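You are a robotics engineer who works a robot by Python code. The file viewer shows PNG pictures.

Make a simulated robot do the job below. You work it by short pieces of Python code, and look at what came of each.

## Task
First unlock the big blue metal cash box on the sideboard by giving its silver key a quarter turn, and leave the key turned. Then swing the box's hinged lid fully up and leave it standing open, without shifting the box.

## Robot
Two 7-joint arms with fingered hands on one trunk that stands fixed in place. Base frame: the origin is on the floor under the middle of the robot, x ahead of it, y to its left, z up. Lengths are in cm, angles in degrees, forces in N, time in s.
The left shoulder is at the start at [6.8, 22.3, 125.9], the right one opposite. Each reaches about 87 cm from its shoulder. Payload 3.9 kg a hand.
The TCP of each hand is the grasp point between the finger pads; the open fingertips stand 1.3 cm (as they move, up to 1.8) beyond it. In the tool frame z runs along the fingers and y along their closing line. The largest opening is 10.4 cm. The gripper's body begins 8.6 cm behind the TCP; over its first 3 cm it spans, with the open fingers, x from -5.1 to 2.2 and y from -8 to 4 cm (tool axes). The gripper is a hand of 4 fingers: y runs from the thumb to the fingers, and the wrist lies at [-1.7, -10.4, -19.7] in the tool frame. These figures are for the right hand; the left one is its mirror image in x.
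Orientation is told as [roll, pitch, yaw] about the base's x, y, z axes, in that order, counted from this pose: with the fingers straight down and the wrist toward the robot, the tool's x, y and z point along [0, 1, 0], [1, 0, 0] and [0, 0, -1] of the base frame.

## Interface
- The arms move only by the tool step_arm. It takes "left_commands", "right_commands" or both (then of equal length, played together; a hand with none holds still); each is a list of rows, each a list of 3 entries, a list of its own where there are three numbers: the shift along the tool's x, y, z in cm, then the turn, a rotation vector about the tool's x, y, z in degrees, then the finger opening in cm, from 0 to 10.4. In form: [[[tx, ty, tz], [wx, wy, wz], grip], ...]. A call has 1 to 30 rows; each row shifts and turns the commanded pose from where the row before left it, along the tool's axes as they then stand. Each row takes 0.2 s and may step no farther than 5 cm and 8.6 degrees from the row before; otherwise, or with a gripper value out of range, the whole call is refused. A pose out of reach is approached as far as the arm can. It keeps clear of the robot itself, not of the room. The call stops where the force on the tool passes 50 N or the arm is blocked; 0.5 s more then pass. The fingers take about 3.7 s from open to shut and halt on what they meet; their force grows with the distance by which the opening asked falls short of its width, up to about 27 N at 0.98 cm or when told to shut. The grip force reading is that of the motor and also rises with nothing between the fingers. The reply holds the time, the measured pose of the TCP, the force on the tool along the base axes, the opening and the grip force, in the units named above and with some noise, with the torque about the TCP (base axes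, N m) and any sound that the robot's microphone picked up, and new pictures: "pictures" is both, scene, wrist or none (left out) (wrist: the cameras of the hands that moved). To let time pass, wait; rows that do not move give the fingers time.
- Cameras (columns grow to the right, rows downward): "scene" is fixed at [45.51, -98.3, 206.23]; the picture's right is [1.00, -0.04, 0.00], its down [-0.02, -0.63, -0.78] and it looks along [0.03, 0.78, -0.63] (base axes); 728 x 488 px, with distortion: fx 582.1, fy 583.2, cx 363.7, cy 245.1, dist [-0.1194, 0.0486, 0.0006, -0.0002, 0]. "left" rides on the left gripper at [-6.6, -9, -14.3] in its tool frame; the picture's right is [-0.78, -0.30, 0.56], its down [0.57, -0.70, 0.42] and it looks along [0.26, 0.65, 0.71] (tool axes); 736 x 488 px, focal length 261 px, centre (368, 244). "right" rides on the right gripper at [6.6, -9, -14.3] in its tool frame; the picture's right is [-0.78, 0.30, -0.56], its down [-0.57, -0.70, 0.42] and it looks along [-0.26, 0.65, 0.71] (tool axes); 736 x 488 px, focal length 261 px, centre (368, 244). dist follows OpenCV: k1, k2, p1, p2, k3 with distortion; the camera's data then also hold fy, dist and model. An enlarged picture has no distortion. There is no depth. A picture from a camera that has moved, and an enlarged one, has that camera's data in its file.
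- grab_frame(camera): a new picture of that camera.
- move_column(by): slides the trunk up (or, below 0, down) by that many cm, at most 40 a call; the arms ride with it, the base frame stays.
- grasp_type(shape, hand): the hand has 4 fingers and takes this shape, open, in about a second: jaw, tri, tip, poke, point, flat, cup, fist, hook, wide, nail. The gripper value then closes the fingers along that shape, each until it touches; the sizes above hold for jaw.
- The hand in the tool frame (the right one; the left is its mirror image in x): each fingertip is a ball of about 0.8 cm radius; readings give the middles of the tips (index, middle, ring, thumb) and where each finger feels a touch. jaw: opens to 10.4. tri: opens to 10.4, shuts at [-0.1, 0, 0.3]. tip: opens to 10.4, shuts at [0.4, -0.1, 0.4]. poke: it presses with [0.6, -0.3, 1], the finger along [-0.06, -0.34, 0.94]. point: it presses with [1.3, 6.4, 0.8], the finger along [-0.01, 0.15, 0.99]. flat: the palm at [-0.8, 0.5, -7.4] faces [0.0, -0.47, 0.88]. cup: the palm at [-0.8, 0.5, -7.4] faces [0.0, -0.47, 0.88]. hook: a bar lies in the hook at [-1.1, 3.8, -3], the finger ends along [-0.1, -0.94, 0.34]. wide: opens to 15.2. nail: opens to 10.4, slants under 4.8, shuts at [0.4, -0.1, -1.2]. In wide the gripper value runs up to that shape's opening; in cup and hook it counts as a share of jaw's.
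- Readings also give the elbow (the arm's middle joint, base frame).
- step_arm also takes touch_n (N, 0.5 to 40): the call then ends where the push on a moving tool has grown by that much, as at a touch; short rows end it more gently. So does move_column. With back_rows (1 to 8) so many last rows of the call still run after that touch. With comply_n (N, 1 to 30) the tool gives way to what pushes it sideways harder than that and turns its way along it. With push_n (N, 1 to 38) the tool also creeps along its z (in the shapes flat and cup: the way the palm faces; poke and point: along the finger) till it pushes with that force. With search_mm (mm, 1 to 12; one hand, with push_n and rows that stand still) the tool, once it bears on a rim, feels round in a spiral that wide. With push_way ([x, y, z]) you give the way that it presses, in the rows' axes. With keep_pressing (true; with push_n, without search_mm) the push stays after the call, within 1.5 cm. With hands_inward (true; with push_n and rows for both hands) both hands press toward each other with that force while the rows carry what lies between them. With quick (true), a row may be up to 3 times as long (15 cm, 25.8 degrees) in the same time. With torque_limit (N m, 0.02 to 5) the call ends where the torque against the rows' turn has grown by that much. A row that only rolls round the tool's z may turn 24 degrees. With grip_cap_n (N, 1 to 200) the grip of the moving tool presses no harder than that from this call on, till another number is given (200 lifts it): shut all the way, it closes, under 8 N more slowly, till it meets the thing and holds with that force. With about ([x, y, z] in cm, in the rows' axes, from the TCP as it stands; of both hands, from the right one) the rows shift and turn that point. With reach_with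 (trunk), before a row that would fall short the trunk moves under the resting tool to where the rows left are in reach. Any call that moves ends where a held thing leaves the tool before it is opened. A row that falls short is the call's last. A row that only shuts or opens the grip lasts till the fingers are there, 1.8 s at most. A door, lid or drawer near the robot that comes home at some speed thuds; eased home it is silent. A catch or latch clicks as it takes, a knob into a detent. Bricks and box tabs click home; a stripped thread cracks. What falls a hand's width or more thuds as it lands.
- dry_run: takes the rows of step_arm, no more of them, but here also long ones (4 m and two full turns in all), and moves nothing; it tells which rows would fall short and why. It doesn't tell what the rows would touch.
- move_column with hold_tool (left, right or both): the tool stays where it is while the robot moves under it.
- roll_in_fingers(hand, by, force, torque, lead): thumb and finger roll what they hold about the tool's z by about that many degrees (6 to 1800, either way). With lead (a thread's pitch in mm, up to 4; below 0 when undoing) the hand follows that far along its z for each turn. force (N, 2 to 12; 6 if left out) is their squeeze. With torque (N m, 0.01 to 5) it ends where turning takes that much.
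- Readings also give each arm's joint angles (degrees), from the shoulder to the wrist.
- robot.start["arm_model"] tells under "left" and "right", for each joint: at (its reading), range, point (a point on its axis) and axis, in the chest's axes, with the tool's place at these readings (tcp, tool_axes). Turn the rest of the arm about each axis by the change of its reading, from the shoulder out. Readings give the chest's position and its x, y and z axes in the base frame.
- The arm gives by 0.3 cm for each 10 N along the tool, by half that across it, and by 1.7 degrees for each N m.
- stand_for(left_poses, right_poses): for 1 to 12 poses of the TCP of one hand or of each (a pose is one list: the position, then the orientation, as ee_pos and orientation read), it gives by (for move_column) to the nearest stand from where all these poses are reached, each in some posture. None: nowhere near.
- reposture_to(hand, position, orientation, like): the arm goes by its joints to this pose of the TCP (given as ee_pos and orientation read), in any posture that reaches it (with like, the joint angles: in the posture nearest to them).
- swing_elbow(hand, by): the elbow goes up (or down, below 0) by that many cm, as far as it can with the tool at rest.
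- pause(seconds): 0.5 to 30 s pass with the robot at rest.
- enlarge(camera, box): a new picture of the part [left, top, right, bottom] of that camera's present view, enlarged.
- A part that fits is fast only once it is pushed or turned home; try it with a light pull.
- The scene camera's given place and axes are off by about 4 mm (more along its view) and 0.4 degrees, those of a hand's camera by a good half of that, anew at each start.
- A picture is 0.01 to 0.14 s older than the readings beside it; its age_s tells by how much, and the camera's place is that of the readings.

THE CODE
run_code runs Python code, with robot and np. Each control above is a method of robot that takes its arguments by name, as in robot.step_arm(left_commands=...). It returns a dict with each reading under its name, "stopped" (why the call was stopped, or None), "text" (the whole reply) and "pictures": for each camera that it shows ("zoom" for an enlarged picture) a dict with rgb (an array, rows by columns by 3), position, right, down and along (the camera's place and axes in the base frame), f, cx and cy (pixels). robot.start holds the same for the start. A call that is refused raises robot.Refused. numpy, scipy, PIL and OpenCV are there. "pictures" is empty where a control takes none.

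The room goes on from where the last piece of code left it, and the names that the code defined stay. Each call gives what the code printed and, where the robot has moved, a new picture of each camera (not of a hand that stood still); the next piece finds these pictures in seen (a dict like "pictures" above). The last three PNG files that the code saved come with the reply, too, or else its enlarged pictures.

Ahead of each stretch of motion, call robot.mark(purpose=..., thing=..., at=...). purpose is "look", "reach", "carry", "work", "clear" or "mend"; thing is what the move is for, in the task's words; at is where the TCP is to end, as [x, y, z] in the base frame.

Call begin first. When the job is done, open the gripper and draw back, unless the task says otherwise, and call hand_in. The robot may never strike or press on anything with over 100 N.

Request:
begin()

```text
The code runs in /workdir/runs/start0.
clock: 0.0
left_ee_pos: [43.21, 41.98, 121.32]
left_orientation: [0.0, 0.0, -0.1]
left_wrist_force: [0.2, 0.0, -0.3]
left_ft_torque: [0.02, -0.04, -0.04]
left_gripper_width: 10.39
left_gripper_force: 0.0
left_shape: jaw
left_fingertips: [[-1.15, 5.88, 0.24], [1.07, 6.03, 0.38], [3.51, 6.02, 0.04], [0.03, -6.01, 0.13]]
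left_joint angles: [-6.6, 69.7, 41.6, 131.8, 77.9, -96.6, 25.8]
left_elbow: [7.02, 50.12, 117.6]
right_ee_pos: [52.16, -3.32, 121.45]
right_orientation: [0.0, 0.0, 0.0]
right_wrist_force: [1.0, 0.3, 1.1]
right_ft_torque: [0.05, 0.0, 0.0]
right_gripper_width: 10.37
right_gripper_force: 0.1
right_shape: jaw
right_fingertips: [[1.16, 5.89, 0.32], [-1.05, 5.97, 0.35], [-3.53, 5.85, -0.01], [0.03, -5.99, 0.07]]
right_joint angles: [96.4, 60.3, -64.6, 105.6, -103.7, 86.7, -113.3]
right_elbow: [31.71, -37.43, 137.05]
trunk travel left (down, up): [-71.1, 22.9]
chest position: [0.03, -0.02, 125.87]
chest axes: [[1.0, 0.0004, -0.0002], [-0.0004, 1.0, -0.0001], [0.0002, 0.0001, 1.0]]
at 0 s; pictures: scene, right, left
```

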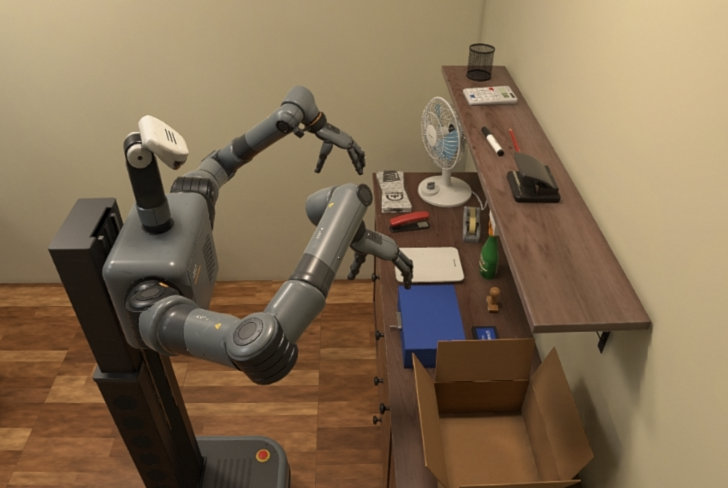

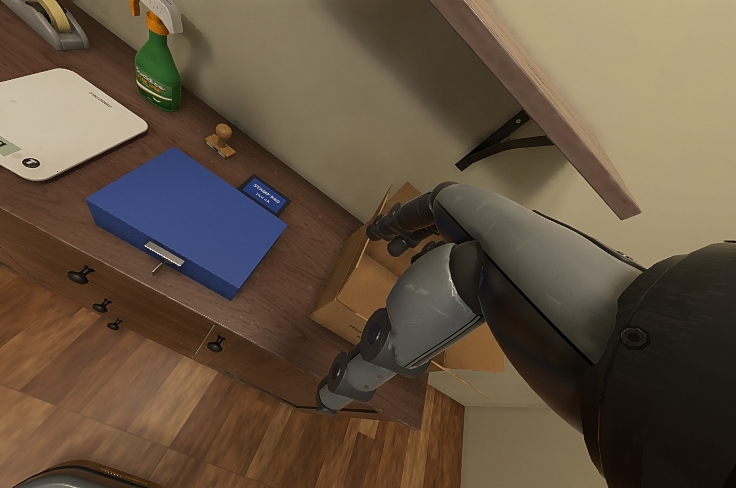

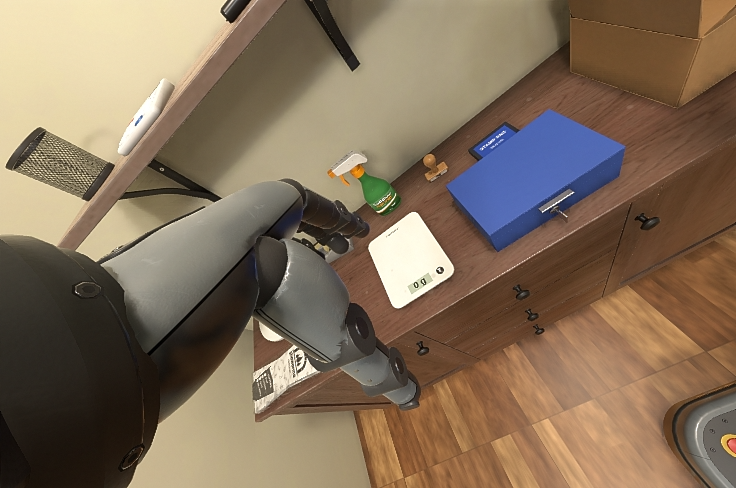

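```python
import numpy as np, json
from PIL import Image
s=robot.start
print(s.keys())
for k,v in s['pictures'].items():
    print(k,{a:b for a,b in v.items() if a!='rgb'})
print(json.dumps(s['arm_model'],default=lambda o:o.tolist()))
Z={}
Z['r']=robot.enlarge(camera='right',box=[110,215,230,295])['pictures']['zoom']
Z['l']=robot.enlarge(camera='left',box=[500,170,620,250])['pictures']['zoom']
Z['s']=robot.enlarge(camera='scene',box=[360,275,510,375])['pictures']['zoom']
for k,v in Z.items():
    print(k,v['rgb'].shape,{a:b for a,b in v.items() if a!='rgb'})
```

```text
dict_keys(['stopped', 'text', 'clock', 'left_ee_pos', 'left_orientation', 'left_wrist_force', 'left_ft_torque', 'left_gripper_width', 'left_gripper_force', 'left_shape', 'left_fingertips', 'left_joint angles', 'left_elbow', 'right_ee_pos', 'right_orientation', 'right_wrist_force', 'right_ft_torque', 'right_gripper_width', 'right_gripper_force', 'right_shape', 'right_fingertips', 'right_joint angles', 'right_elbow', 'trunk travel left (down, up)', 'chest position', 'chest axes', 'pictures', 'arm_model'])
scene {'position': array([ 45.51, -98.3 , 206.23]), 'right': array([ 0.9993, -0.0368,  0.    ]), 'down': array([-0.023 , -0.6254, -0.78  ]), 'along': array([ 0.0287,  0.7795, -0.6258]), 'f': 582.1, 'cx': 363.7, 'cy': 245.1, 'fy': 583.2, 'dist': array([-0.1194,  0.0486,  0.0006, -0.0002,  0.    ]), 'model': 'radial', 'age_s': 0.096}
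right {'position': array([ 43.15,   3.3 , 135.76]), 'right': array([ 0.2961, -0.776 ,  0.5569]), 'down': array([-0.7012, -0.5725, -0.4249]), 'along': array([ 0.6486, -0.2647, -0.7137]), 'f': 261.0, 'cx': 368.0, 'cy': 244.0, 'age_s': 0.038}
left {'position': array([ 34.05,  35.24, 135.56]), 'right': array([-0.2958, -0.7766, -0.5562]), 'down': array([-0.7021,  0.5715, -0.4246]), 'along': array([ 0.6478,  0.265 , -0.7143]), 'f': 261.0, 'cx': 368.0, 'cy': 244.0, 'age_s': 0.041}
{"left": {"at": [-6.56, 69.74, 41.61, 131.77, 77.92, -96.57, 25.85], "range": [[-66.0, 170.0], [-23.0, 147.0], [-147.0, 147.0], [2.0, 144.0], [-164.0, 164.0], [-115.0, 115.0], [-172.0, 172.0]], "point": [[6.98, 15.34, 0.01], [6.75, 22.29, 0.02], [6.14, 30.42, -2.95], [7.13, 50.15, -8.27], [15.61, 48.01, -1.1], [32.7, 43.51, 15.11], [36.01, 43.51, 10.72]], "axis": [[0.0, -0.9553, -0.2956], [0.9935, 0.0337, -0.1089], [0.0694, -0.937, 0.3423], [0.5921, -0.2375, -0.7701], [-0.645, 0.4331, -0.6296], [-0.3484, -0.8999, -0.2622], [-0.6018, 0.0004, 0.7986]], "slides": [false, false, false, false, false, false, false], "tcp": [43.14, 41.83, -4.55], "tool_axes": [[0.0002, 1.0, -0.0003], [1.0, -0.0002, 0.0], [0.0, -0.0003, -1.0]]}, "right": {"at": [96.42, 60.27, -64.64, 105.58, -103.72, 86.74, -113.27], "range": [[-66.0, 170.0], [-23.0, 147.0], [-147.0, 147.0], [2.0, 144.0], [-164.0, 164.0], [-115.0, 115.0], [-172.0, 172.0]], "point": [[6.98, -15.37, 0.01], [9.02, -21.64, 2.19], [15.32, -27.1, 4.62], [31.69, -37.5, 11.11], [38.04, -28.68, 14.23], [41.63, -5.0, 15.29], [44.94, -4.99, 10.9]], "axis": [[0.0, -0.9554, 0.2954], [0.112, -0.2936, -0.9494], [0.7258, -0.6284, 0.2799], [-0.392, -0.0433, 0.919], [0.3496, 0.9169, 0.1924], [-0.7338, 0.3957, -0.5523], [0.6015, 0.0002, -0.7989]], "slides": [false, false, false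, false, false, false, false], "tcp": [52.06, -3.31, -4.37], "tool_axes": [[0.0004, 1.0, 0.0006], [1.0, -0.0004, -0.0004], [-0.0004, 0.0006, -1.0]]}}
r (488, 736, 3) {'position': array([ 43.15,   3.3 , 135.76]), 'right': array([ 0.2961, -0.776 ,  0.5569]), 'down': array([-0.7012, -0.5725, -0.4249]), 'along': array([ 0.6486, -0.2647, -0.7137]), 'f': 1592.1, 'cx': 1575.8, 'cy': 176.9, 'age_s': 0.038}
l (488, 736, 3) {'position': array([ 34.05,  35.24, 135.56]), 'right': array([-0.2958, -0.7766, -0.5562]), 'down': array([-0.7021,  0.5715, -0.4246]), 'along': array([ 0.6478,  0.265 , -0.7143]), 'f': 1592.1, 'cx': -803.2, 'cy': 451.4, 'age_s': 0.041}
s (485, 728, 3) {'position': array([ 45.51, -98.3 , 206.23]), 'right': array([ 0.9993, -0.0368,  0.    ]), 'down': array([-0.023 , -0.6254, -0.78  ]), 'along': array([ 0.0287,  0.7795, -0.6258]), 'f': 2783.5, 'cx': 18.3, 'cy': -142.7, 'age_s': 0.096}
at 0 s; pictures: 002_zoom.png, 003_zoom.png, 004_zoom.png
```

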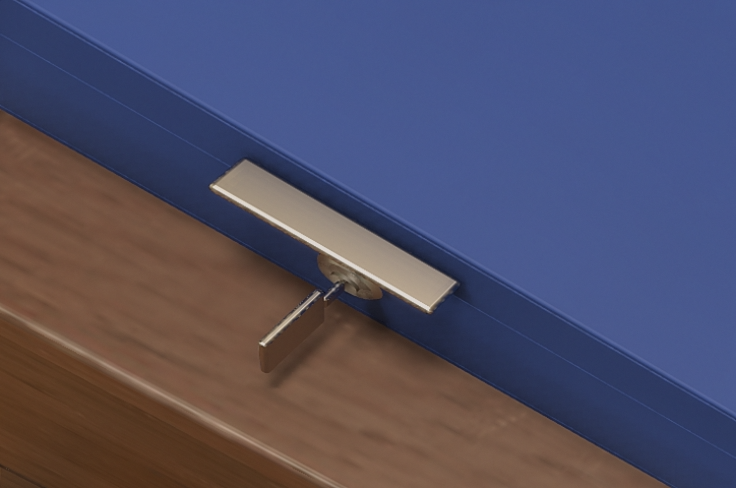

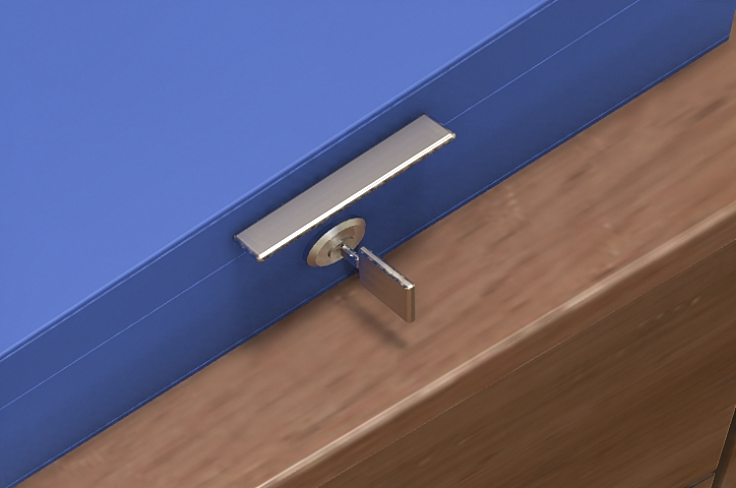

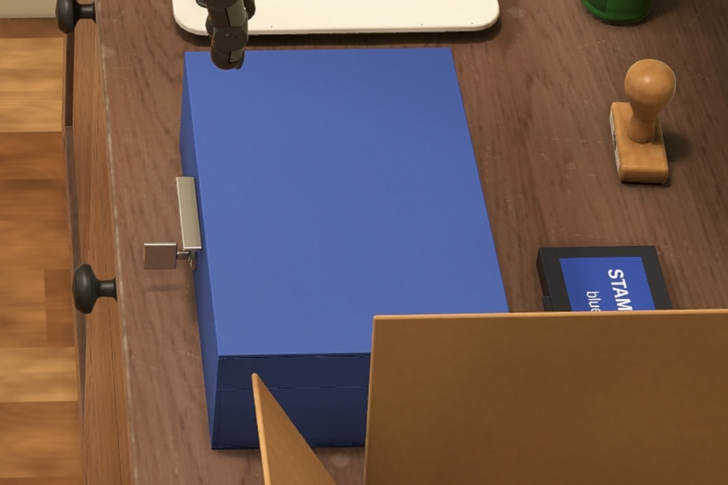

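```python
import cv2
def ray(c,u,v):
    if 'dist' in c and c['dist'] is not None:
        K=np.array([[c['f'],0,c['cx']],[0,c.get('fy',c['f']),c['cy']],[0,0,1]])
        x,y=cv2.undistortPoints(np.array([[[u,v]]],float),K,np.array(c['dist']))[0,0]
    else:
        x=(u-c['cx'])/c['f'];y=(v-c['cy'])/c['f']
    d=np.array(c['along'])+x*np.array(c['right'])+y*np.array(c['down'])
    return np.array(c['position'],float),d/np.linalg.norm(d)
def tri(*obs):
    A=np.zeros((3,3));b=np.zeros(3);rs=[ray(*o) for o in obs]
    for p,d in rs:
        M=np.eye(3)-np.outer(d,d);A+=M;b+=M@p
    X=np.linalg.solve(A,b)
    return X,[round(float(np.linalg.norm(np.cross(X-p,d))),2) for p,d in rs]
def proj(c,X):
    q=np.array(X,float)-c['position']
    x=q@c['right']/(q@c['along']);y=q@c['down']/(q@c['along'])
    if 'dist' in c and c['dist'] is not None:
        k1,k2,p1,p2,k3=c['dist'];r=x*x+y*y;k=1+k1*r+k2*r*r
        x,y=x*k+2*p1*x*y+p2*(r+2*x*x),y*k+p1*(r+2*y*y)+2*p2*x*y
    return np.array([c['cx']+c['f']*x,c['cy']+c.get('fy',c['f'])*y])
def onz(c,u,v,z):
    p,d=ray(c,u,v);return p+d*(z-p[2])/d[2]
np.set_printoptions(precision=2,suppress=True,linewidth=150)
r,l,sc=Z['r'],Z['l'],Z['s']
print('lip front left',tri((r,211,185),(l,258,257),(sc,177,178)))
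print('lip front right',tri((r,431,308),(l,455,133),(sc,184,248)))
print('lip back left',tri((r,245,159),(l,236,236),(sc,193,177)))
print('lip back right',tri((r,458,282),(l,425,115),(sc,201,247)))
print('key top out',tri((r,261,344),(l,412,287),(sc,144,244)))
print('key top in',tri((r,319,291),(l,362,248),(sc,176,243)))
print('key bot out',tri((r,264,373),(l,412,322),(sc,144,269)))
Z['r2']=robot.enlarge(camera='right',box=[60,135,320,307])['pictures']['zoom']
Z['l2']=robot.enlarge(camera='left',box=[410,95,660,261])['pictures']['zoom']
Z['s2']=robot.enlarge(camera='scene',box=[340,200,670,420])['pictures']['zoom']
```

```text
lip front left (array([59.45, 19.84, 86.35]), [0.12, 0.14, 0.04])
lip front right (array([59.39, 13.94, 86.51]), [0.1, 0.11, 0.06])
lip back left (array([60.42, 19.8 , 86.41]), [0.12, 0.13, 0.05])
lip back right (array([60.39, 13.98, 86.48]), [0.15, 0.14, 0.06])
key top out (array([57.32, 16.89, 83.79]), [0.12, 0.12, 0.05])
key top in (array([59.24, 16.9 , 83.77]), [0.14, 0.12, 0.06])
key bot out (array([57.35, 16.88, 81.59]), [0.17, 0.13, 0.05])
at 0 s; pictures: 005_zoom.png, 006_zoom.png, 007_zoom.png
```

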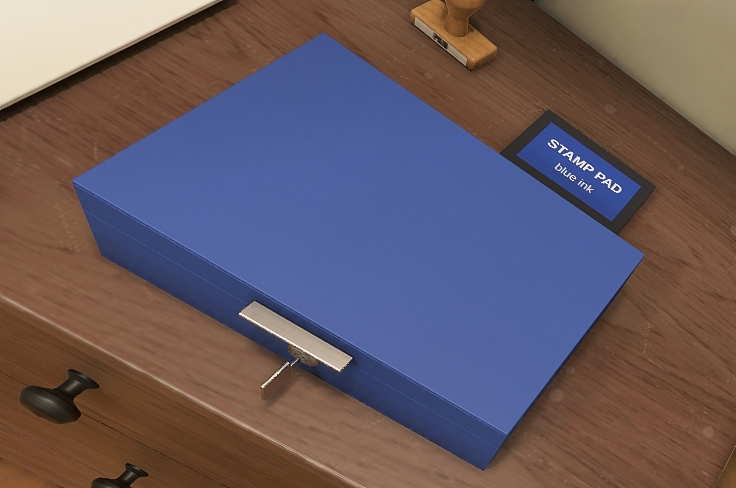

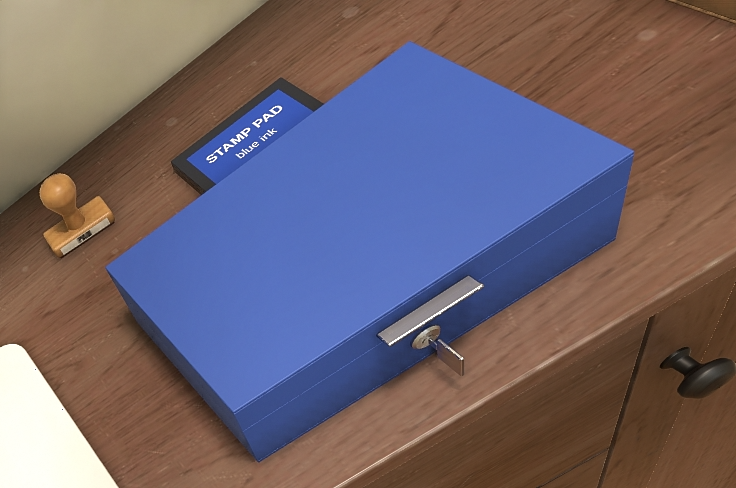

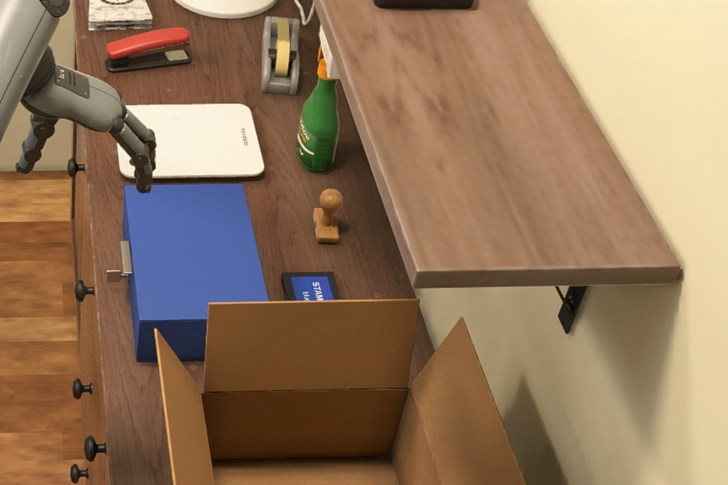

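```python
r2,l2,s2=Z['r2'],Z['l2'],Z['s2']
P=s['pictures']
print('top FL',tri((r2,73,181),(l2,233,412),(sc,185,52)))
print('top FR',tri((r2,507,433),(l2,634,152),(sc,218,355)))
print('top BL',tri((r2,323,33),(l2,106,268),(sc,451,48)))
print('top BR',tri((r2,644,257),(l2,409,42)))
print('bot FL',tri((r2,102,255),(l2,257,462)))
print('bot FR',tri((r2,485,471),(l2,616,240),(sc,211,448)))
print('seam FR',tri((r2,499,447),(l2,627,184),(sc,216,388)))
print('seam FL',tri((r2,83,208),(l2,242,431)))
print('lock',tri((r,345,284),(l,341,246)))
for c,u,v in [(r2,0,297),(r2,340,487),(l2,340,487),(l2,735,259),(sc,100,50),(sc,135,480)]:
    print('edge',onz(c,u,v,78.8))
print('shelf near front top',tri((s2,416,271),(P['right'],641,211)))
print('shelf near front bot',tri((s2,416,288),(P['right'],621,220)))
print('knob',tri((r2,48,405),(sc,66,12)))
print('knob2',tri((P['right'],215,346),(l2,708,377),(sc,84,289)))
print('stamp',tri((l2,58,190),(sc,650,83)))
print('pad',tri((r2,549,110),(l2,172,162),(sc,656,247)))
print('carton bottom',tri((P['right'],310,318),(P['left'],679,107)))
print('carton flap',tri((P['right'],348,236),(s2,209,303)),tri((P['right'],391,186),(s2,419,299)))
```

```text
top FL (array([60.66, 29.47, 87.68]), [0.11, 0.1, 0.03])
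top FR (array([60.5 ,  4.42, 88.02]), [0.11, 0.16, 0.12])
top BL (array([77.51, 29.49, 87.59]), [0.03, 0.15, 0.13])
top BR (array([77.72,  4.21, 87.43]), [0.25, 0.25])
bot FL (array([60.76, 29.52, 79.38]), [0.14, 0.14])
bot FR (array([60.44,  4.36, 80.01]), [0.23, 0.21, 0.13])
seam FR (array([60.5 ,  4.38, 85.27]), [0.14, 0.19, 0.11])
seam FL (array([60.7 , 29.52, 84.8 ]), [0.08, 0.08])
lock (array([60.23, 16.83, 82.48]), [0.16, 0.16])
edge [56.12 30.88 78.8 ]
edge [55.63 10.61 78.8 ]
edge [56.42 26.44 78.8 ]
edge [56.11  1.44 78.8 ]
edge [56.09 39.5  78.8 ]
edge [55.93  3.3  78.8 ]
shelf near front top (array([ 77.7 , -30.06, 133.03]), [0.23, 0.23])
shelf near front bot (array([ 77.92, -30.28, 131.03]), [0.06, 0.06])
knob (array([ 50.51,  16.26, 102.59]), [1.93, 1.93])
knob2 (array([51.3 ,  7.19, 86.44]), [5.26, 4.32, 3.42])
stamp (array([90.1 , 27.92, 85.85]), [0.33, 0.33])
pad (array([89.1 , 18.29, 81.03]), [0.14, 0.27, 0.25])
carton bottom (array([ 66.14, -11.67,  79.2 ]), [0.31, 0.31])
carton flap (array([ 68.08,  -5.35, 104.09]), [2.22, 2.22]) (array([ 89.13,  -8.01, 104.35]), [0.15, 0.15])
at 0 s; pictures: none, as the robot has not moved
```

```python
Z['h1']=robot.enlarge(camera='scene',box=[320,215,440,295])['pictures']['zoom']
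Z['h2']=robot.enlarge(camera='scene',box=[275,100,395,180])['pictures']['zoom']
Z['h3']=robot.enlarge(camera='right',box=[230,160,640,432])['pictures']['zoom']
```

```text
at 0 s; pictures: 008_zoom.png, 009_zoom.png, 010_zoom.png
```

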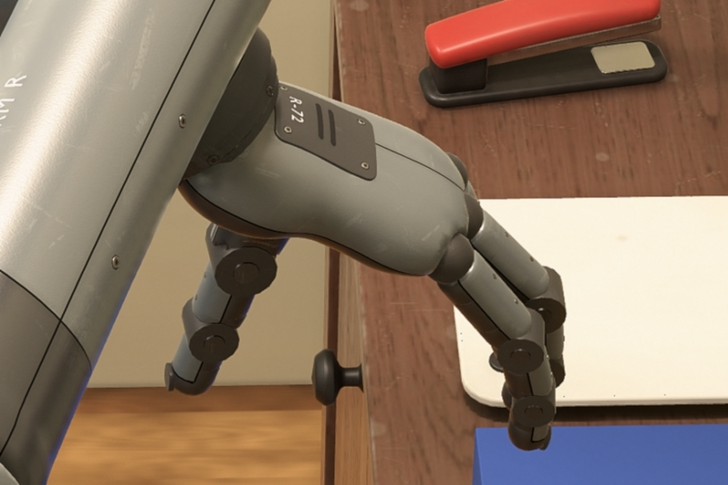

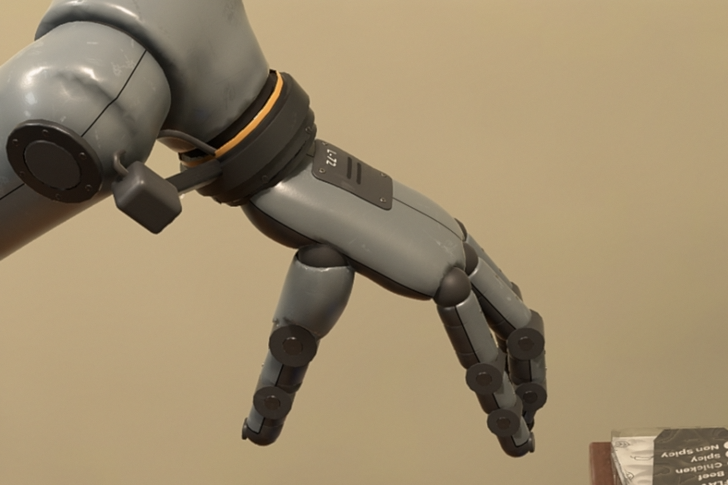

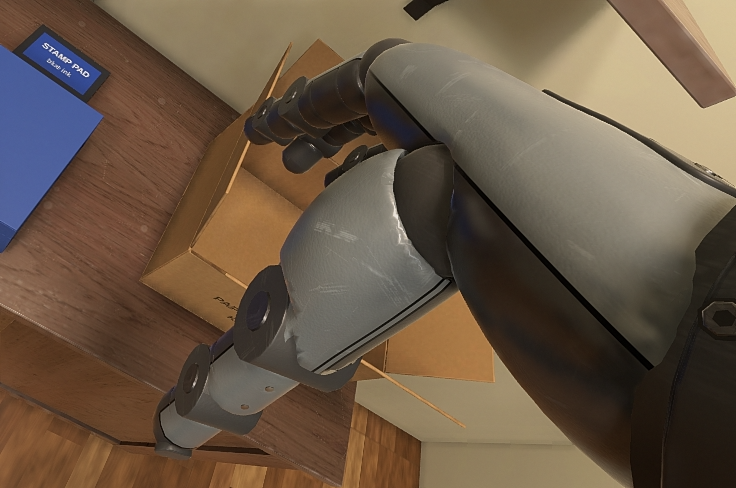

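```python
from scipy.spatial.transform import Rotation as Rot
R0=np.array([[0,1,0],[1,0,0],[0,0,-1]],float).T
def Rof(o): return Rot.from_euler('xyz',o,degrees=True).as_matrix()@R0
def oof(R): return Rot.from_matrix(R@R0.T).as_euler('xyz',degrees=True)
def rv(a,d): return Rot.from_rotvec(np.array(a,float)/np.linalg.norm(a)*d,degrees=True).as_matrix()
def ony(c,u,v,y):
    p,d=ray(c,u,v);return p+d*(y-p[1])/d[1]
pl=np.array(s['left_ee_pos']);Rl=Rof(s['left_orientation'])
for n,u,v,x in [('thumb tip',262,428,0),('thumb ip',273,402,-1),('thumb mcp',293,343,-1.3),('thumb base',322,255,-0.5),('idx tip',517,442,-1.15),('idx dip',503,422,-2.1),('idx pip',484,377,-2.2),('idx mcp',452,285,-1.2),('mid pip',526,343,0),('mid dip',531,395,0.1)]:
    print(n,Rl.T@(ony(Z['h2'],u,v,pl[1]+x)-pl))
for z in (79.3,79.6):
    print([onz(c,u,v,z)[:2] for c,u,v in [(r2,0,297),(r2,340,487),(l2,340,487),(l2,735,259),(sc,100,50),(sc,135,480)]])
# candidate: z=+x, y=+y (thumb on right)
Rk=np.array([[0,0,-1],[0,1,0],[1,0,0]],float).T
print(np.linalg.det(Rk))
K=np.array([57.8,16.88,82.65])
for hand in ('left','right'):
  for base in (0,180):
    poses=[list(K)+list(oof(rv([1,0,0],base+a)@rv([0,1,0],0.5)@Rk)) for a in (-100,-50,0,50,100)]
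    try:
        print(hand,base,robot.stand_for(**{hand+'_poses':poses})['text'])
        print(hand,base,'cw',robot.stand_for(**{hand+'_poses':poses[2:]})['text'])
        print(hand,base,'ccw',robot.stand_for(**{hand+'_poses':poses[:3]})['text'])
    except Exception as e: print(e)
```

```text
thumb tip [-0.01 -5.41  0.57]
thumb ip [-1.01 -4.78 -1.42]
thumb mcp [-1.31 -3.71 -4.68]
thumb base [-0.5  -2.25 -8.71]
idx tip [-1.14  6.47  0.89]
idx dip [-2.09  5.8  -0.78]
idx pip [-2.19  4.95 -3.25]
idx mcp [-1.19  3.57 -7.46]
mid pip [ 0.01  6.94 -3.7 ]
mid dip [ 0.11  7.17 -0.87]
[array([56.01, 30.64]), array([55.52, 10.54]), array([56.23, 26.52]), array([55.92,  1.74]), array([56.05, 38.96]), array([55.89,  2.9 ])]
[array([55.94, 30.49]), array([55.45, 10.5 ]), array([56.11, 26.56]), array([55.8 ,  1.92]), array([56.02, 38.64]), array([55.87,  2.66])]
1.0
left 0 by: -20.0
left 0 cw by: -20.0
left 0 ccw by: -10.0
left 180 by: -20.0
left 180 cw by: -10.0
left 180 ccw by: -20.0
right 0 by: -40.0
right 0 cw by: -40.0
right 0 ccw by: -30.0
right 180 by: None
right 180 cw by: None
right 180 ccw by: None
at 0 s; pictures: scene
```

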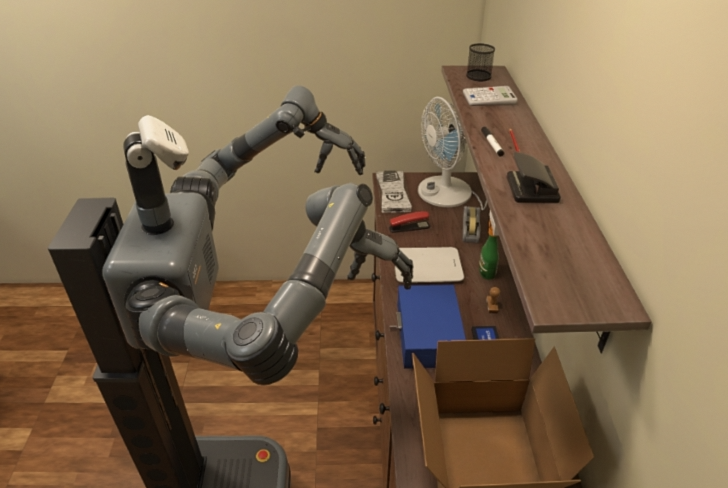

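```python
print('carton top corner',tri((s2,203,393),(P['left'],700,38),(Z['h3'],190,248)))
print('flap corner',tri((s2,209,303),(Z['h3'],228,188)))
for y in (-10,-12,-14): print('front flap tip',ony(s2,156,329,y))
AM=s['arm_model']
def fk(hand,q,chest):
    m=AM[hand];T=np.eye(4);pts=[]
    for i in range(7):
        p=np.array(m['point'][i]);pts.append(T[:3,:3]@p+T[:3,3]+chest)
        R=rv(m['axis'][i],q[i]-m['at'][i]);A=np.eye(4);A[:3,:3]=R;A[:3,3]=p-R@p;T=T@A
    return T[:3,:3]@np.array(m['tcp'])+T[:3,3]+chest,T[:3,:3]@np.array(m['tool_axes']).T,np.array(pts)
from scipy.optimize import least_squares
def ik(hand,p,R,q0,chest):
    rg=np.array(AM[hand]['range']);mid=rg.mean(1);half=(rg[:,1]-rg[:,0])/2
    def f(q):
        a,B,_=fk(hand,q,chest)
        return np.r_[a-p,Rot.from_matrix(B@R.T).as_rotvec(degrees=True)*.5,(q-q0)*.01,((q-mid)/half)**6*.1]
    o=least_squares(f,np.clip(q0,rg[:,0]+.1,rg[:,1]-.1),bounds=(rg[:,0],rg[:,1]))
    return o.x,np.linalg.norm(o.fun[:6])
from scipy.spatial.transform import Slerp
def interp(p0,Ra,p1,Rb,n):
    S=Slerp([0,1],Rot.from_matrix([Ra,Rb]))
    return [(p0+(p1-p0)*t,S(t).as_matrix()) for t in np.linspace(0,1,n+1)[1:]]
Rflat=rv([1,0,0],90)@Rk
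for dz in (-20,-25):
    ch=np.array([0,0,125.87+dz]);q=np.array(AM['left']['at'])
    Rg=rv([0,1,0],15)@Rk
    W=[(pl+[0,0,dz],Rl),(K+[-6,0,1.5],Rg),(K,Rg),(K,rv([1,0,0],45)@Rg),(K,rv([1,0,0],95)@Rg),(np.array([59,17,87.5]),rv([0,1,0],5)@Rflat),(np.array([66,17,100.]),rv([0,1,0],25)@Rflat),(np.array([84,17,104.]),rv([0,1,0],55)@Rflat)]
    for a,b in zip(W[:-1],W[1:]):
        es=[]
        for p,R in interp(*a,*b,10):
            q,e=ik('left',p,R,q,ch);es.append(e)
        print(dz,q,round(max(es),2),fk('left',q,ch)[2][[3,5]].ravel())
```

```text
carton top corner (array([ 66.12, -10.78,  92.98]), [0.18, 0.25, 0.09])
flap corner (array([ 66.23,  -7.87, 104.82]), [0.18, 0.18])
front flap tip [ 60.17 -10.   103.13]
front flap tip [ 59.83 -12.   105.46]
front flap tip [ 59.5 -14.  107.8]
-20 [-66.   120.75  54.08 144.    29.21 -75.1  172.  ] 22.1 [ 14.15  47.62 117.21  33.85  20.77 106.36]
-20 [-66.   141.94  58.92 124.62  45.43 -74.28 172.  ] 22.57 [ 22.7   41.42 119.52  43.43  16.18 106.55]
-20 [-66.   147.    37.35 132.78   0.26 -96.91 172.  ] 22.15 [ 24.25  40.29 118.94  34.18  16.33  95.79]
-20 [-66.   147.    21.63 123.56 -38.72 -96.8  147.17] 17.1 [ 23.91  40.9  118.51  32.66  24.19  89.7 ]
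-20 [-66.   147.    23.8  119.33 -42.71 -90.57 158.6 ] 16.05 [ 23.97  40.81 118.56  34.84  24.68  90.18]
-20 [-66.   147.    43.23 111.41 -23.29 -68.57 147.35] 9.38 [ 24.33  40.07 119.14  43.47  19.17  99.37]
-20 [-66.   147.    58.87  89.24  23.29 -24.15 107.57] 9.76 [ 24.43  39.54 119.75  55.52  24.27 114.92]
-25 [-66.   122.67  60.76 144.    32.89 -80.68 172.  ] 19.8 [ 15.03  47.05 112.79  33.92  18.87 103.96]
-25 [-66.   139.32  63.18 127.22  43.65 -79.06 172.  ] 20.2 [ 21.76  42.21 114.55  42.01  15.52 104.  ]
-25 [ -66.    147.     40.46  132.8     0.84 -100.46  172.  ] 19.69 [ 24.29  40.17 114.05  34.45  15.25  92.02]
-25 [-66.   147.    24.88 123.63 -37.62 -99.23 144.75] 13.89 [ 24.    40.77 113.59  33.4   22.85  85.72]
-25 [-66.   147.    27.35 119.27 -41.1  -92.39 156.32] 12.76 [ 24.05  40.67 113.65  35.75  23.2   86.41]
-25 [-59.45 144.65  43.37 113.19 -18.86 -65.04 143.87] 6.19 [ 22.86  40.39 115.82  43.77  18.68  98.85]
-25 [-66.   147.    64.44  87.73  32.95 -25.64  96.31] 9.14 [ 24.42  39.37 114.99  55.91  24.04 113.55]
at 0 s; pictures: none, as the robot has not moved
```

```python
rng=np.random.default_rng(0)
def sols(hand,p,R,ch,n=40):
    rg=np.array(AM[hand]['range']);out=[]
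    for i in range(n):
        q,e=ik(hand,p,R,rng.uniform(rg[:,0],rg[:,1]),ch)
        q,e=ik(hand,p,R,q,ch)
        if e<.1: out.append(q)
    return sorted(out,key=lambda q:(q[5]>0,q[1]))
ch=np.array([0,0,125.87-22])
for nm,R in (('grasp',Rg),('turned',rv([1,0,0],95)@Rg)):
    print(nm)
    for q in sols('left',K,R,ch,30): print(q.round(0),fk('left',q,ch)[2][3].round(0))
def rows_of(p,R,poses,grips):
    rows=[]
    if np.isscalar(grips): grips=[grips]*len(poses)
    for (p1,R1),g in zip(poses,grips):
        rows.append([(R.T@(p1-p)).tolist(),Rot.from_matrix(R.T@R1).as_rotvec(degrees=True).tolist(),float(g)]);p,R=p1,R1
    return rows
up=np.array([0,0,22.])
poses=[(p+up,R) for p,R in W[1:]]
o=robot.dry_run(left_commands=rows_of(pl,Rl,poses,4))
print(o)
```

```text
grasp
[-10. -21. -20. 103. -89. -53. 148.] [ 6. 11. 77.]
[-10. -21. -20. 103. -89. -53. 148.] [ 6. 11. 77.]
[  4.   9. -35. 105. -65. -80. 155.] [12. 25. 75.]
[ 19.  30. -52. 109. -45. -98. 168.] [19. 34. 80.]
[  23.   34.  -56.  109.  -41. -101.  171.] [20. 35. 81.]
[  23.   34.  -56.  109.  -41. -101.  171.] [20. 35. 81.]
[  23.   34.  -56.  109.  -41. -101.  171.] [20. 35. 81.]
[  41.   46.  -76.  114.  -21. -111. -172.] [27. 39. 89.]
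[  45.   47.  -79.  114.  -18. -112. -169.] [28. 39. 90.]
[  48.   49.  -83.  115.  -15. -113. -165.] [28. 39. 92.]
[  0.   5. -24. 125. 120.  77. -47.] [10. 24. 75.]
[  7.  17. -29. 125. 127.  87. -41.] [13. 29. 76.]
[ 44.  48. -59. 121. 163. 113.  -9.] [28. 39. 91.]
[  82.   49.  -97.  115. -163.  113.   24.] [ 35.  35. 106.]
[  82.   49.  -97.  115. -163.  113.   24.] [ 35.  35. 106.]
[  82.   49.  -97.  115. -163.  113.   24.] [ 35.  35. 106.]
turned
[  -1.   21.  -25.   91. -128.  -57.  131.] [ 9. 32. 76.]
[  10.   36.  -44.   90. -106.  -72.  123.] [15. 37. 80.]
[  11.   37.  -44.   90. -106.  -72.  123.] [15. 38. 80.]
[ 23.  45. -62.  90. -92. -84. 121.] [19. 40. 84.]
[  61.   48. -113.   92.  -56. -115.  130.] [31. 38. 96.]
[  61.   48. -113.   92.  -56. -115.  130.] [31. 38. 96.]
[  61.   48. -113.   92.  -56. -114.  130.] [31. 38. 96.]
[-13. -22. -10.  98.  -7.  42. -27.] [ 4. 11. 77.]
[-13. -22. -10.  98.  -7.  42. -27.] [ 4. 11. 77.]
[  6.  35. -45. 112.  77.  68. -77.] [12. 37. 79.]
[  7.  36. -46. 112.  77.  69. -78.] [13. 37. 80.]
[ 27.  49. -68. 113.  94.  90. -79.] [21. 41. 86.]
[ 33.  51. -74. 113.  98.  94. -79.] [23. 42. 88.]
[ 43.  52. -85. 113. 104. 102. -77.] [26. 41. 91.]
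{'stopped': None, 'text': 'left hand would fall short: row 1, 2, 3, 4, 5, 6, 7 (row 1: joint 4 at its end (1 is at the shoulder); short by 24.7 cm and 91.0 degrees; another posture of the arm reaches the last pose; with reach_with the robot looks for a place from which the rows are in reach)\nleft fingertips at the last pose, as now bent (base frame): [[89.0, 15.7, 129.1], [89.1, 18.0, 129.1], [88.9, 20.4, 129.4], [79.1, 16.9, 122.4]]', 'left hand would fall short': 'row 1, 2, 3, 4, 5, 6, 7 (row 1: joint 4 at its end (1 is at the shoulder); short by 24.7 cm and 91.0 degrees; another posture of the arm reaches the last pose; with reach_with the robot looks for a place from which the rows are in reach)', 'left fingertips at the last pose, as now bent (base frame)': [[89.0, 15.7, 129.1], [89.1, 18.0, 129.1], [88.9, 20.4, 129.4], [79.1, 16.9, 122.4]], 'pictures': {}}
at 0 s; pictures: scene
```

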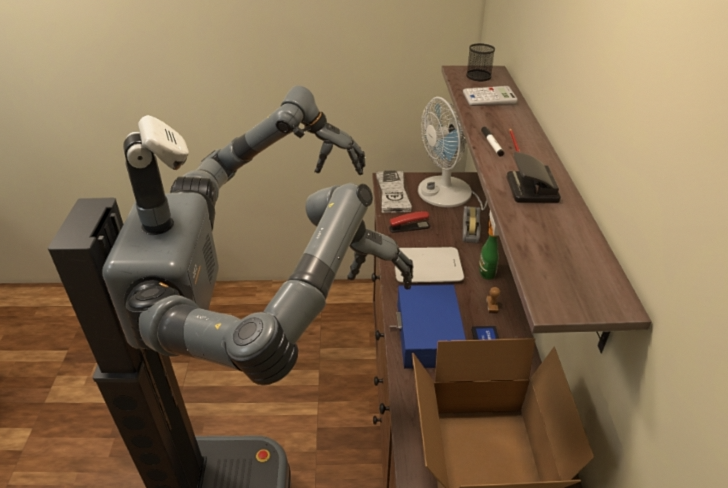

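```python
ch=np.array([0,0,125.87-21])
Rg=rv([0,1,0],15)@Rk
pre=K+np.array([-7,0,2.5])
qp,e=ik('left',pre,Rg,np.array([0,10,-26,128,122,80,-45.]),ch);qp,e=ik('left',pre,Rg,qp,ch)
print(qp,e,fk('left',qp,ch)[2])
q0=np.array(AM['left']['at'])
for t in np.linspace(0,1,11):
    a,B,pts=fk('left',q0+(qp-q0)*t,np.array([0,0,125.87]));print(round(t,1),a,B[:,2],pts[3],pts[5])
q=qp
W=[(pre,Rg),(K,Rg),(K,rv([1,0,0],45)@Rg),(K,rv([1,0,0],100)@Rg),(np.array([59,17,87.5]),rv([0,1,0],5)@rv([1,0,0],90)@Rg),(np.array([66,17,100.]),rv([0,1,0],15)@rv([1,0,0],90)@Rg),(np.array([84,17,104.]),rv([0,1,0],30)@rv([1,0,0],90)@Rg)]
for a,b in zip(W[:-1],W[1:]):
    es=[]
    for p,R in interp(*a,*b,10):
        q,e=ik('left',p,R,q,ch);es.append(e)
    print(q,round(max(es),2),fk('left',q,ch)[2][[3,5]].ravel())
```

```text
[ -7.19  12.58 -31.65 137.91 117.67  84.14 -46.84] 0.0007553644142625612 [[  6.98  15.34 104.88]
 [  6.73  22.29 104.89]
 [  5.64  24.16  96.49]
 [  5.65  27.09  76.24]
 [ 14.5   21.19  80.09]
 [ 31.38   6.44  88.62]
 [ 35.62   9.75  87.48]]
0.0 [ 43.14  41.83 121.32] [ 0. -0. -1.] [  7.13  50.15 117.6 ] [ 32.7   43.51 140.98]
0.1 [ 47.37  35.44 118.41] [ 0.14 -0.21 -0.97] [  7.05  49.07 114.59] [ 35.07  43.38 135.27]
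0.2 [ 50.33  28.96 117.59] [ 0.27 -0.44 -0.86] [  6.95  47.66 111.7 ] [ 36.88  42.17 129.56]
0.3 [ 52.3   23.54 118.6 ] [ 0.38 -0.65 -0.66] [  6.83  45.92 108.96] [ 38.12  39.88 124.11]
0.4 [ 53.67  20.03 120.64] [ 0.49 -0.78 -0.39] [  6.69  43.88 106.43] [ 38.78  36.61 119.18]
0.5 [ 54.7   18.68 122.54] [ 0.61 -0.79 -0.11] [  6.54  41.57 104.14] [ 38.86  32.47 114.99]
0.6 [ 55.52  19.06 123.12] [ 0.73 -0.68  0.12] [  6.37  39.01 102.12] [ 38.37  27.67 111.72]
0.7 [ 55.99  20.2  121.57] [ 0.85 -0.48  0.23] [  6.2   36.24 100.4 ] [ 37.34  22.41 109.5 ]
0.8 [ 55.7   20.85 117.75] [ 0.95 -0.26  0.2 ] [ 6.02 33.3  99.  ] [ 35.8   16.95 108.41]
0.9 [ 54.15  19.93 112.22] [ 1.   -0.08  0.02] [ 5.84 30.24 97.94] [ 33.8   11.54 108.47]
1.0 [ 50.8   16.88 106.15] [ 0.97  0.   -0.26] [ 5.65 27.09 97.24] [ 31.38   6.44 109.62]
[  1.48   8.9  -25.7  123.68 121.21  78.98 -44.09] 0.0 [10.46 25.47 76.19 38.37  6.44 86.12]
[  5.22  20.6  -38.53 114.92  95.88  78.96 -57.06] 0.0 [12.13 30.63 77.48 38.37  7.04 77.73]
[  7.9   37.54 -47.67 109.89  75.98  69.32 -78.67] 0.0 [13.09 38.01 81.15 38.37 15.27 71.77]
[  7.21  36.04 -39.59 120.43  91.08  63.97 -86.26] 0.0 [13.04 37.62 80.88 38.74 13.53 78.79]
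[  23.52   37.18  -23.27  124.06  133.28   57.84 -116.91] 0.0 [21.32 37.78 84.53 44.53 13.53 94.94]
[  55.67   30.17  -20.66   79.7   158.59   47.44 -131.77] 0.0 [ 33.72  31.31  94.25  61.96  13.53 104.67]
at 0 s; pictures: none, as the robot has not moved
```

```python
robot.mark(purpose='reach',thing='silver key',at=pre.tolist())
o=robot.grasp_type(shape='tri',hand='left');print(o['text'])
o=robot.reposture_to(hand='left',position=(pre+[0,0,21]).tolist(),orientation=oof(Rg).tolist(),like=qp.tolist());print(o['text'])
```

```text
clock: 0.9
left_ee_pos: [43.22, 41.96, 121.32]
left_orientation: [0.0, 0.0, -0.1]
left_wrist_force: [0.5, 0.1, 0.7]
left_ft_torque: [0.0, 0.0, 0.02]
left_gripper_width: 10.39
left_gripper_force: 0.0
left_shape: tri
left_fingertips: [[-1.15, 5.88, 0.24], [1.07, 6.03, 0.38], [3.01, -0.89, -4.93], [0.03, -6.01, 0.13]]
left_joint angles: [-6.6, 69.7, 41.6, 131.8, 77.9, -96.6, 25.9]
left_elbow: [7.23, 50.07, 117.49]
right_ee_pos: [52.15, -3.34, 121.45]
right_orientation: [0.0, 0.0, 0.0]
right_wrist_force: [1.3, 0.0, -0.6]
right_ft_torque: [-0.02, 0.03, 0.0]
right_gripper_width: 10.37
right_gripper_force: 0.1
right_shape: jaw
right_fingertips: [[1.16, 5.89, 0.32], [-1.05, 5.97, 0.35], [-3.53, 5.85, -0.01], [0.03, -5.99, 0.07]]
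right_joint angles: [96.4, 60.3, -64.6, 105.6, -103.7, 86.7, -113.3]
right_elbow: [31.71, -37.43, 137.05]
trunk travel left (down, up): [-71.1, 22.9]
chest position: [0.02, -0.02, 125.87]
chest axes: [[1.0, -0.0001, -0.0001], [0.0001, 1.0, -0.0001], [0.0001, 0.0001, 1.0]]
clock: 5.8
left_ee_pos: [50.7, 16.93, 106.08]
left_orientation: [-75.0, 0.0, 90.0]
left_wrist_force: [0.1, -0.4, -0.3]
left_ft_torque: [0.0, 0.04, -0.01]
left_gripper_width: 10.38
left_gripper_force: 0.0
left_shape: tri
left_fingertips: [[-1.15, 5.88, 0.24], [1.07, 6.03, 0.38], [3.04, -0.71, -5.4], [0.03, -6.01, 0.13]]
left_joint angles: [17.9, 39.7, -44.3, 137.0, 139.2, 111.0, -28.8]
left_elbow: [18.29, 38.41, 104.4]
right_ee_pos: [52.16, -3.33, 121.43]
right_orientation: [0.0, 0.1, 0.0]
right_wrist_force: [0.7, -0.6, -0.1]
right_ft_torque: [0.0, 0.01, 0.01]
right_gripper_width: 10.37
right_gripper_force: 0.1
right_shape: jaw
right_fingertips: [[1.16, 5.89, 0.32], [-1.05, 5.97, 0.35], [-3.53, 5.85, -0.01], [0.03, -5.99, 0.07]]
right_joint angles: [96.4, 60.2, -64.6, 105.6, -103.7, 86.7, -113.3]
right_elbow: [31.72, -37.23, 136.96]
trunk travel left (down, up): [-71.1, 22.9]
chest position: [0.02, -0.02, 125.86]
chest axes: [[1.0, 0.0, -0.0001], [0.0, 1.0, -0.0001], [0.0001, 0.0001, 1.0]]
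at 6 s; pictures: scene, left
```

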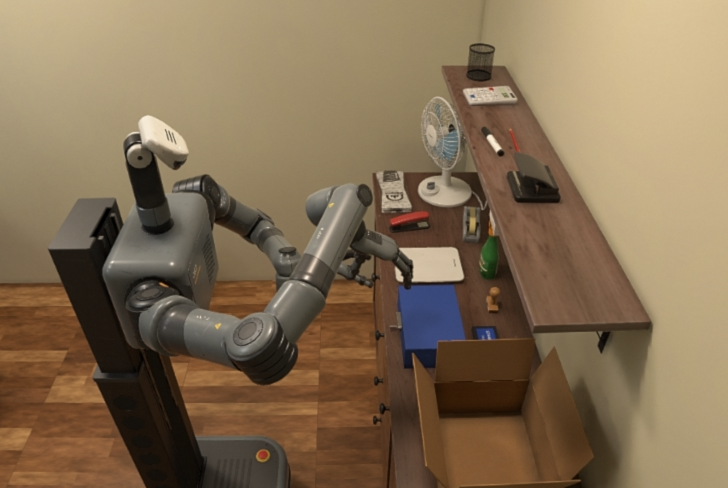

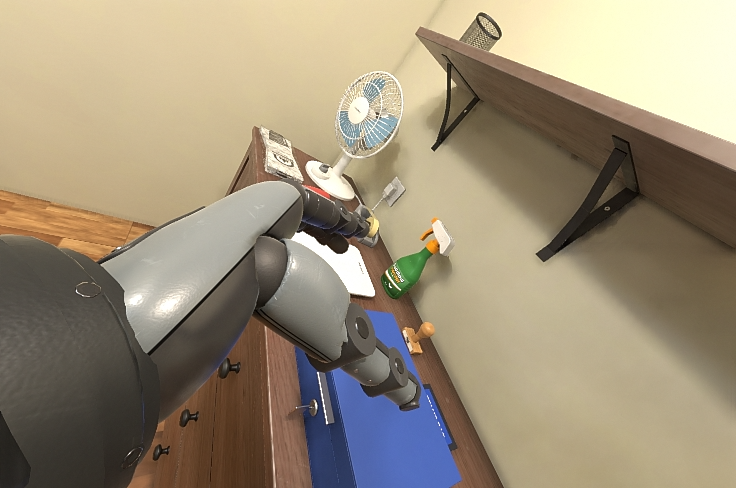

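```python
Z['l3']=robot.enlarge(camera='left',box=[255,360,375,440])['pictures']['zoom']
def show(o,extra=()):
    for k in ['stopped','clock','left_ee_pos','left_orientation','left_wrist_force','left_ft_torque','left_gripper_width','left_gripper_force','left_fingertips','left_joint angles','chest position']+list(extra): print(k,o.get(k))
    for k in o:
        if k not in s and k not in extra: print(k,o[k])
o=robot.move_column(by=-21);show(o,['right_ee_pos','right_wrist_force'])
Z['l4']=robot.enlarge(camera='left',box=[340,235,520,355])['pictures']['zoom']
c=robot.grab_frame(camera='right')['pictures']['right'];u,v=proj(c,[59,16.9,84]);print(u,v)
u=max(u,90)
Z['r4']=robot.enlarge(camera='right',box=[int(u-90),int(v-60),int(u+90),int(v+60)])['pictures']['zoom']
```

```text
stopped None
clock 8.8
left_ee_pos [50.86, 16.89, 85.21]
left_orientation [-75.1, 0.0, 90.0]
left_wrist_force [0.2, -0.6, -0.1]
left_ft_torque [0.02, 0.03, 0.0]
left_gripper_width 10.38
left_gripper_force 0.0
left_fingertips [[-1.15, 5.88, 0.24], [1.07, 6.03, 0.38], [3.04, -0.71, -5.4], [0.03, -6.01, 0.13]]
left_joint angles [17.9, 39.7, -44.1, 137.1, 139.2, 111.0, -28.9]
chest position [-0.01, -0.07, 104.8]
right_ee_pos [52.09, -3.3, 100.53]
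right_wrist_force [-0.8, 0.2, -0.3]
160.13988997741197 191.03029937162796
at 9 s; pictures: scene, right, left, 029_zoom.png, 031_zoom.png, 033_zoom.png
```

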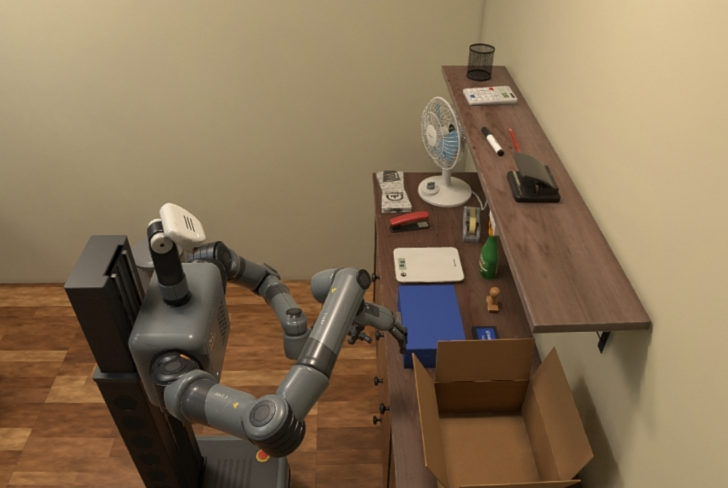

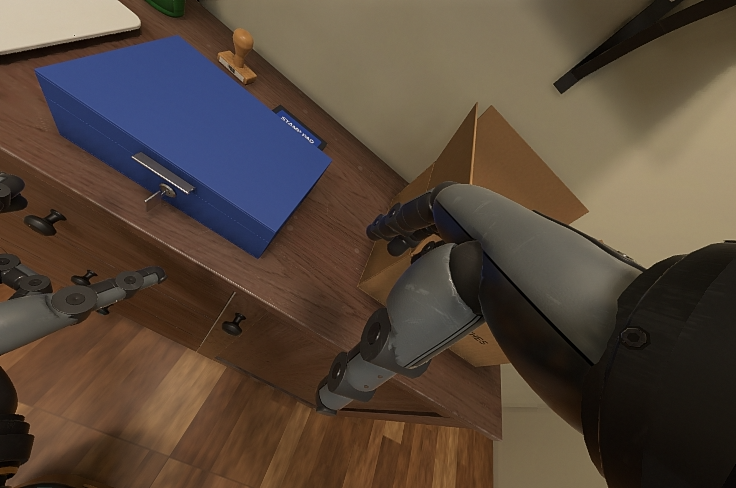

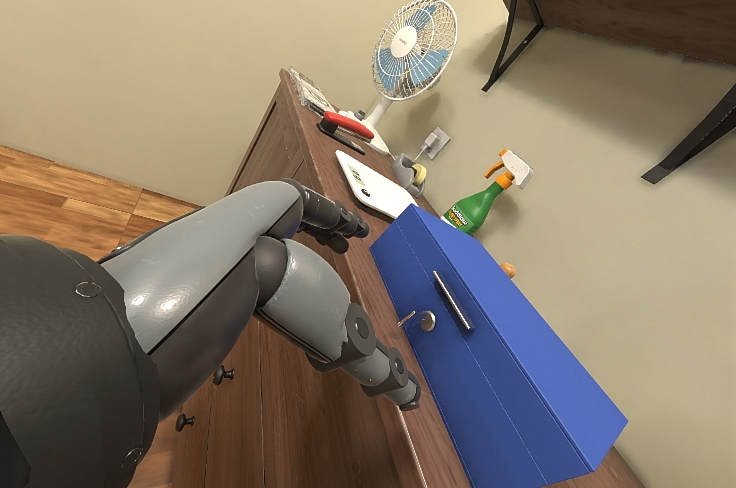

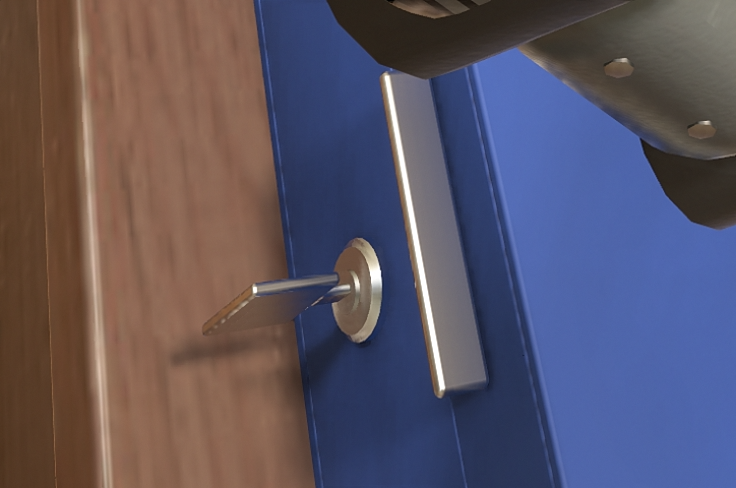

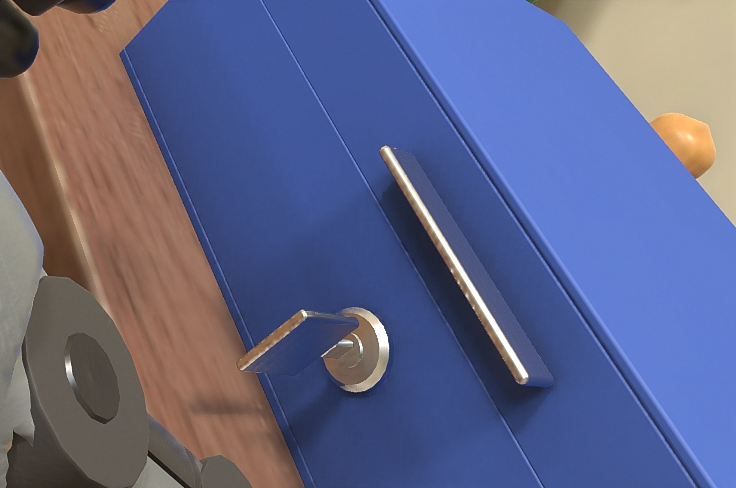

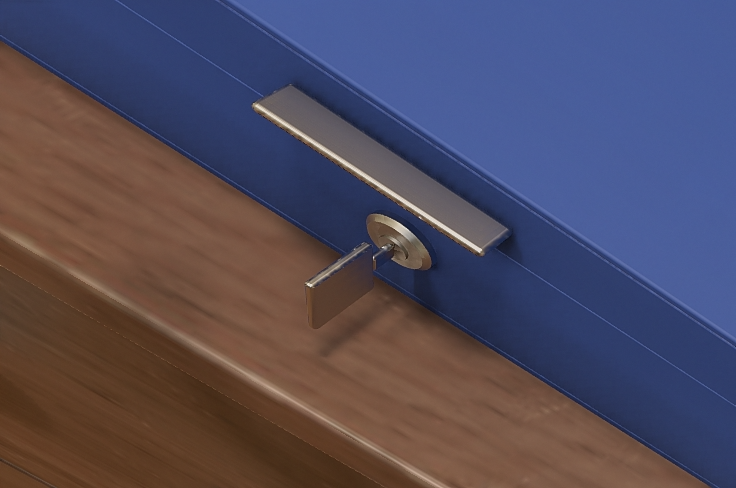

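```python
o_pre=o
P2=dict(seen)
Z['l5']=robot.enlarge(camera='left',box=[290,190,736,486])['pictures']['zoom']
Z['r5']=robot.enlarge(camera='right',box=[0,25,440,317])['pictures']['zoom']
Z['l6']=robot.enlarge(camera='left',box=[290,190,410,270])['pictures']['zoom']
def pose(o,h='left'): return np.array(o[h+'_ee_pos']),Rof(o[h+'_orientation'])
def tips(o,h='left'):
    p,R=pose(o,h);return np.array(o[h+'_fingertips'])@R.T+p
def draw_ball(im,c,X,r=.8,col=(0,255,0)):
    d=X-c['position'];d=d/np.linalg.norm(d);a=np.cross(d,[0.1,0.2,1]);a/=np.linalg.norm(a);b=np.cross(d,a)
    pts=np.array([proj(c,X+r*(a*np.cos(t)+b*np.sin(t))) for t in np.linspace(0,6.283,40)])
    cv2.polylines(im,[(pts*16).astype(np.int32)],True,col,1,cv2.LINE_AA,4)
for k in ('l5','r5','l6'):
    im=np.ascontiguousarray(Z[k]['rgb']).copy()
    for X in tips(o): draw_ball(im,Z[k],X)
    Image.fromarray(im).save(k+'.png')
```

```text
at 9 s; pictures: l5.png, r5.png, l6.png
```

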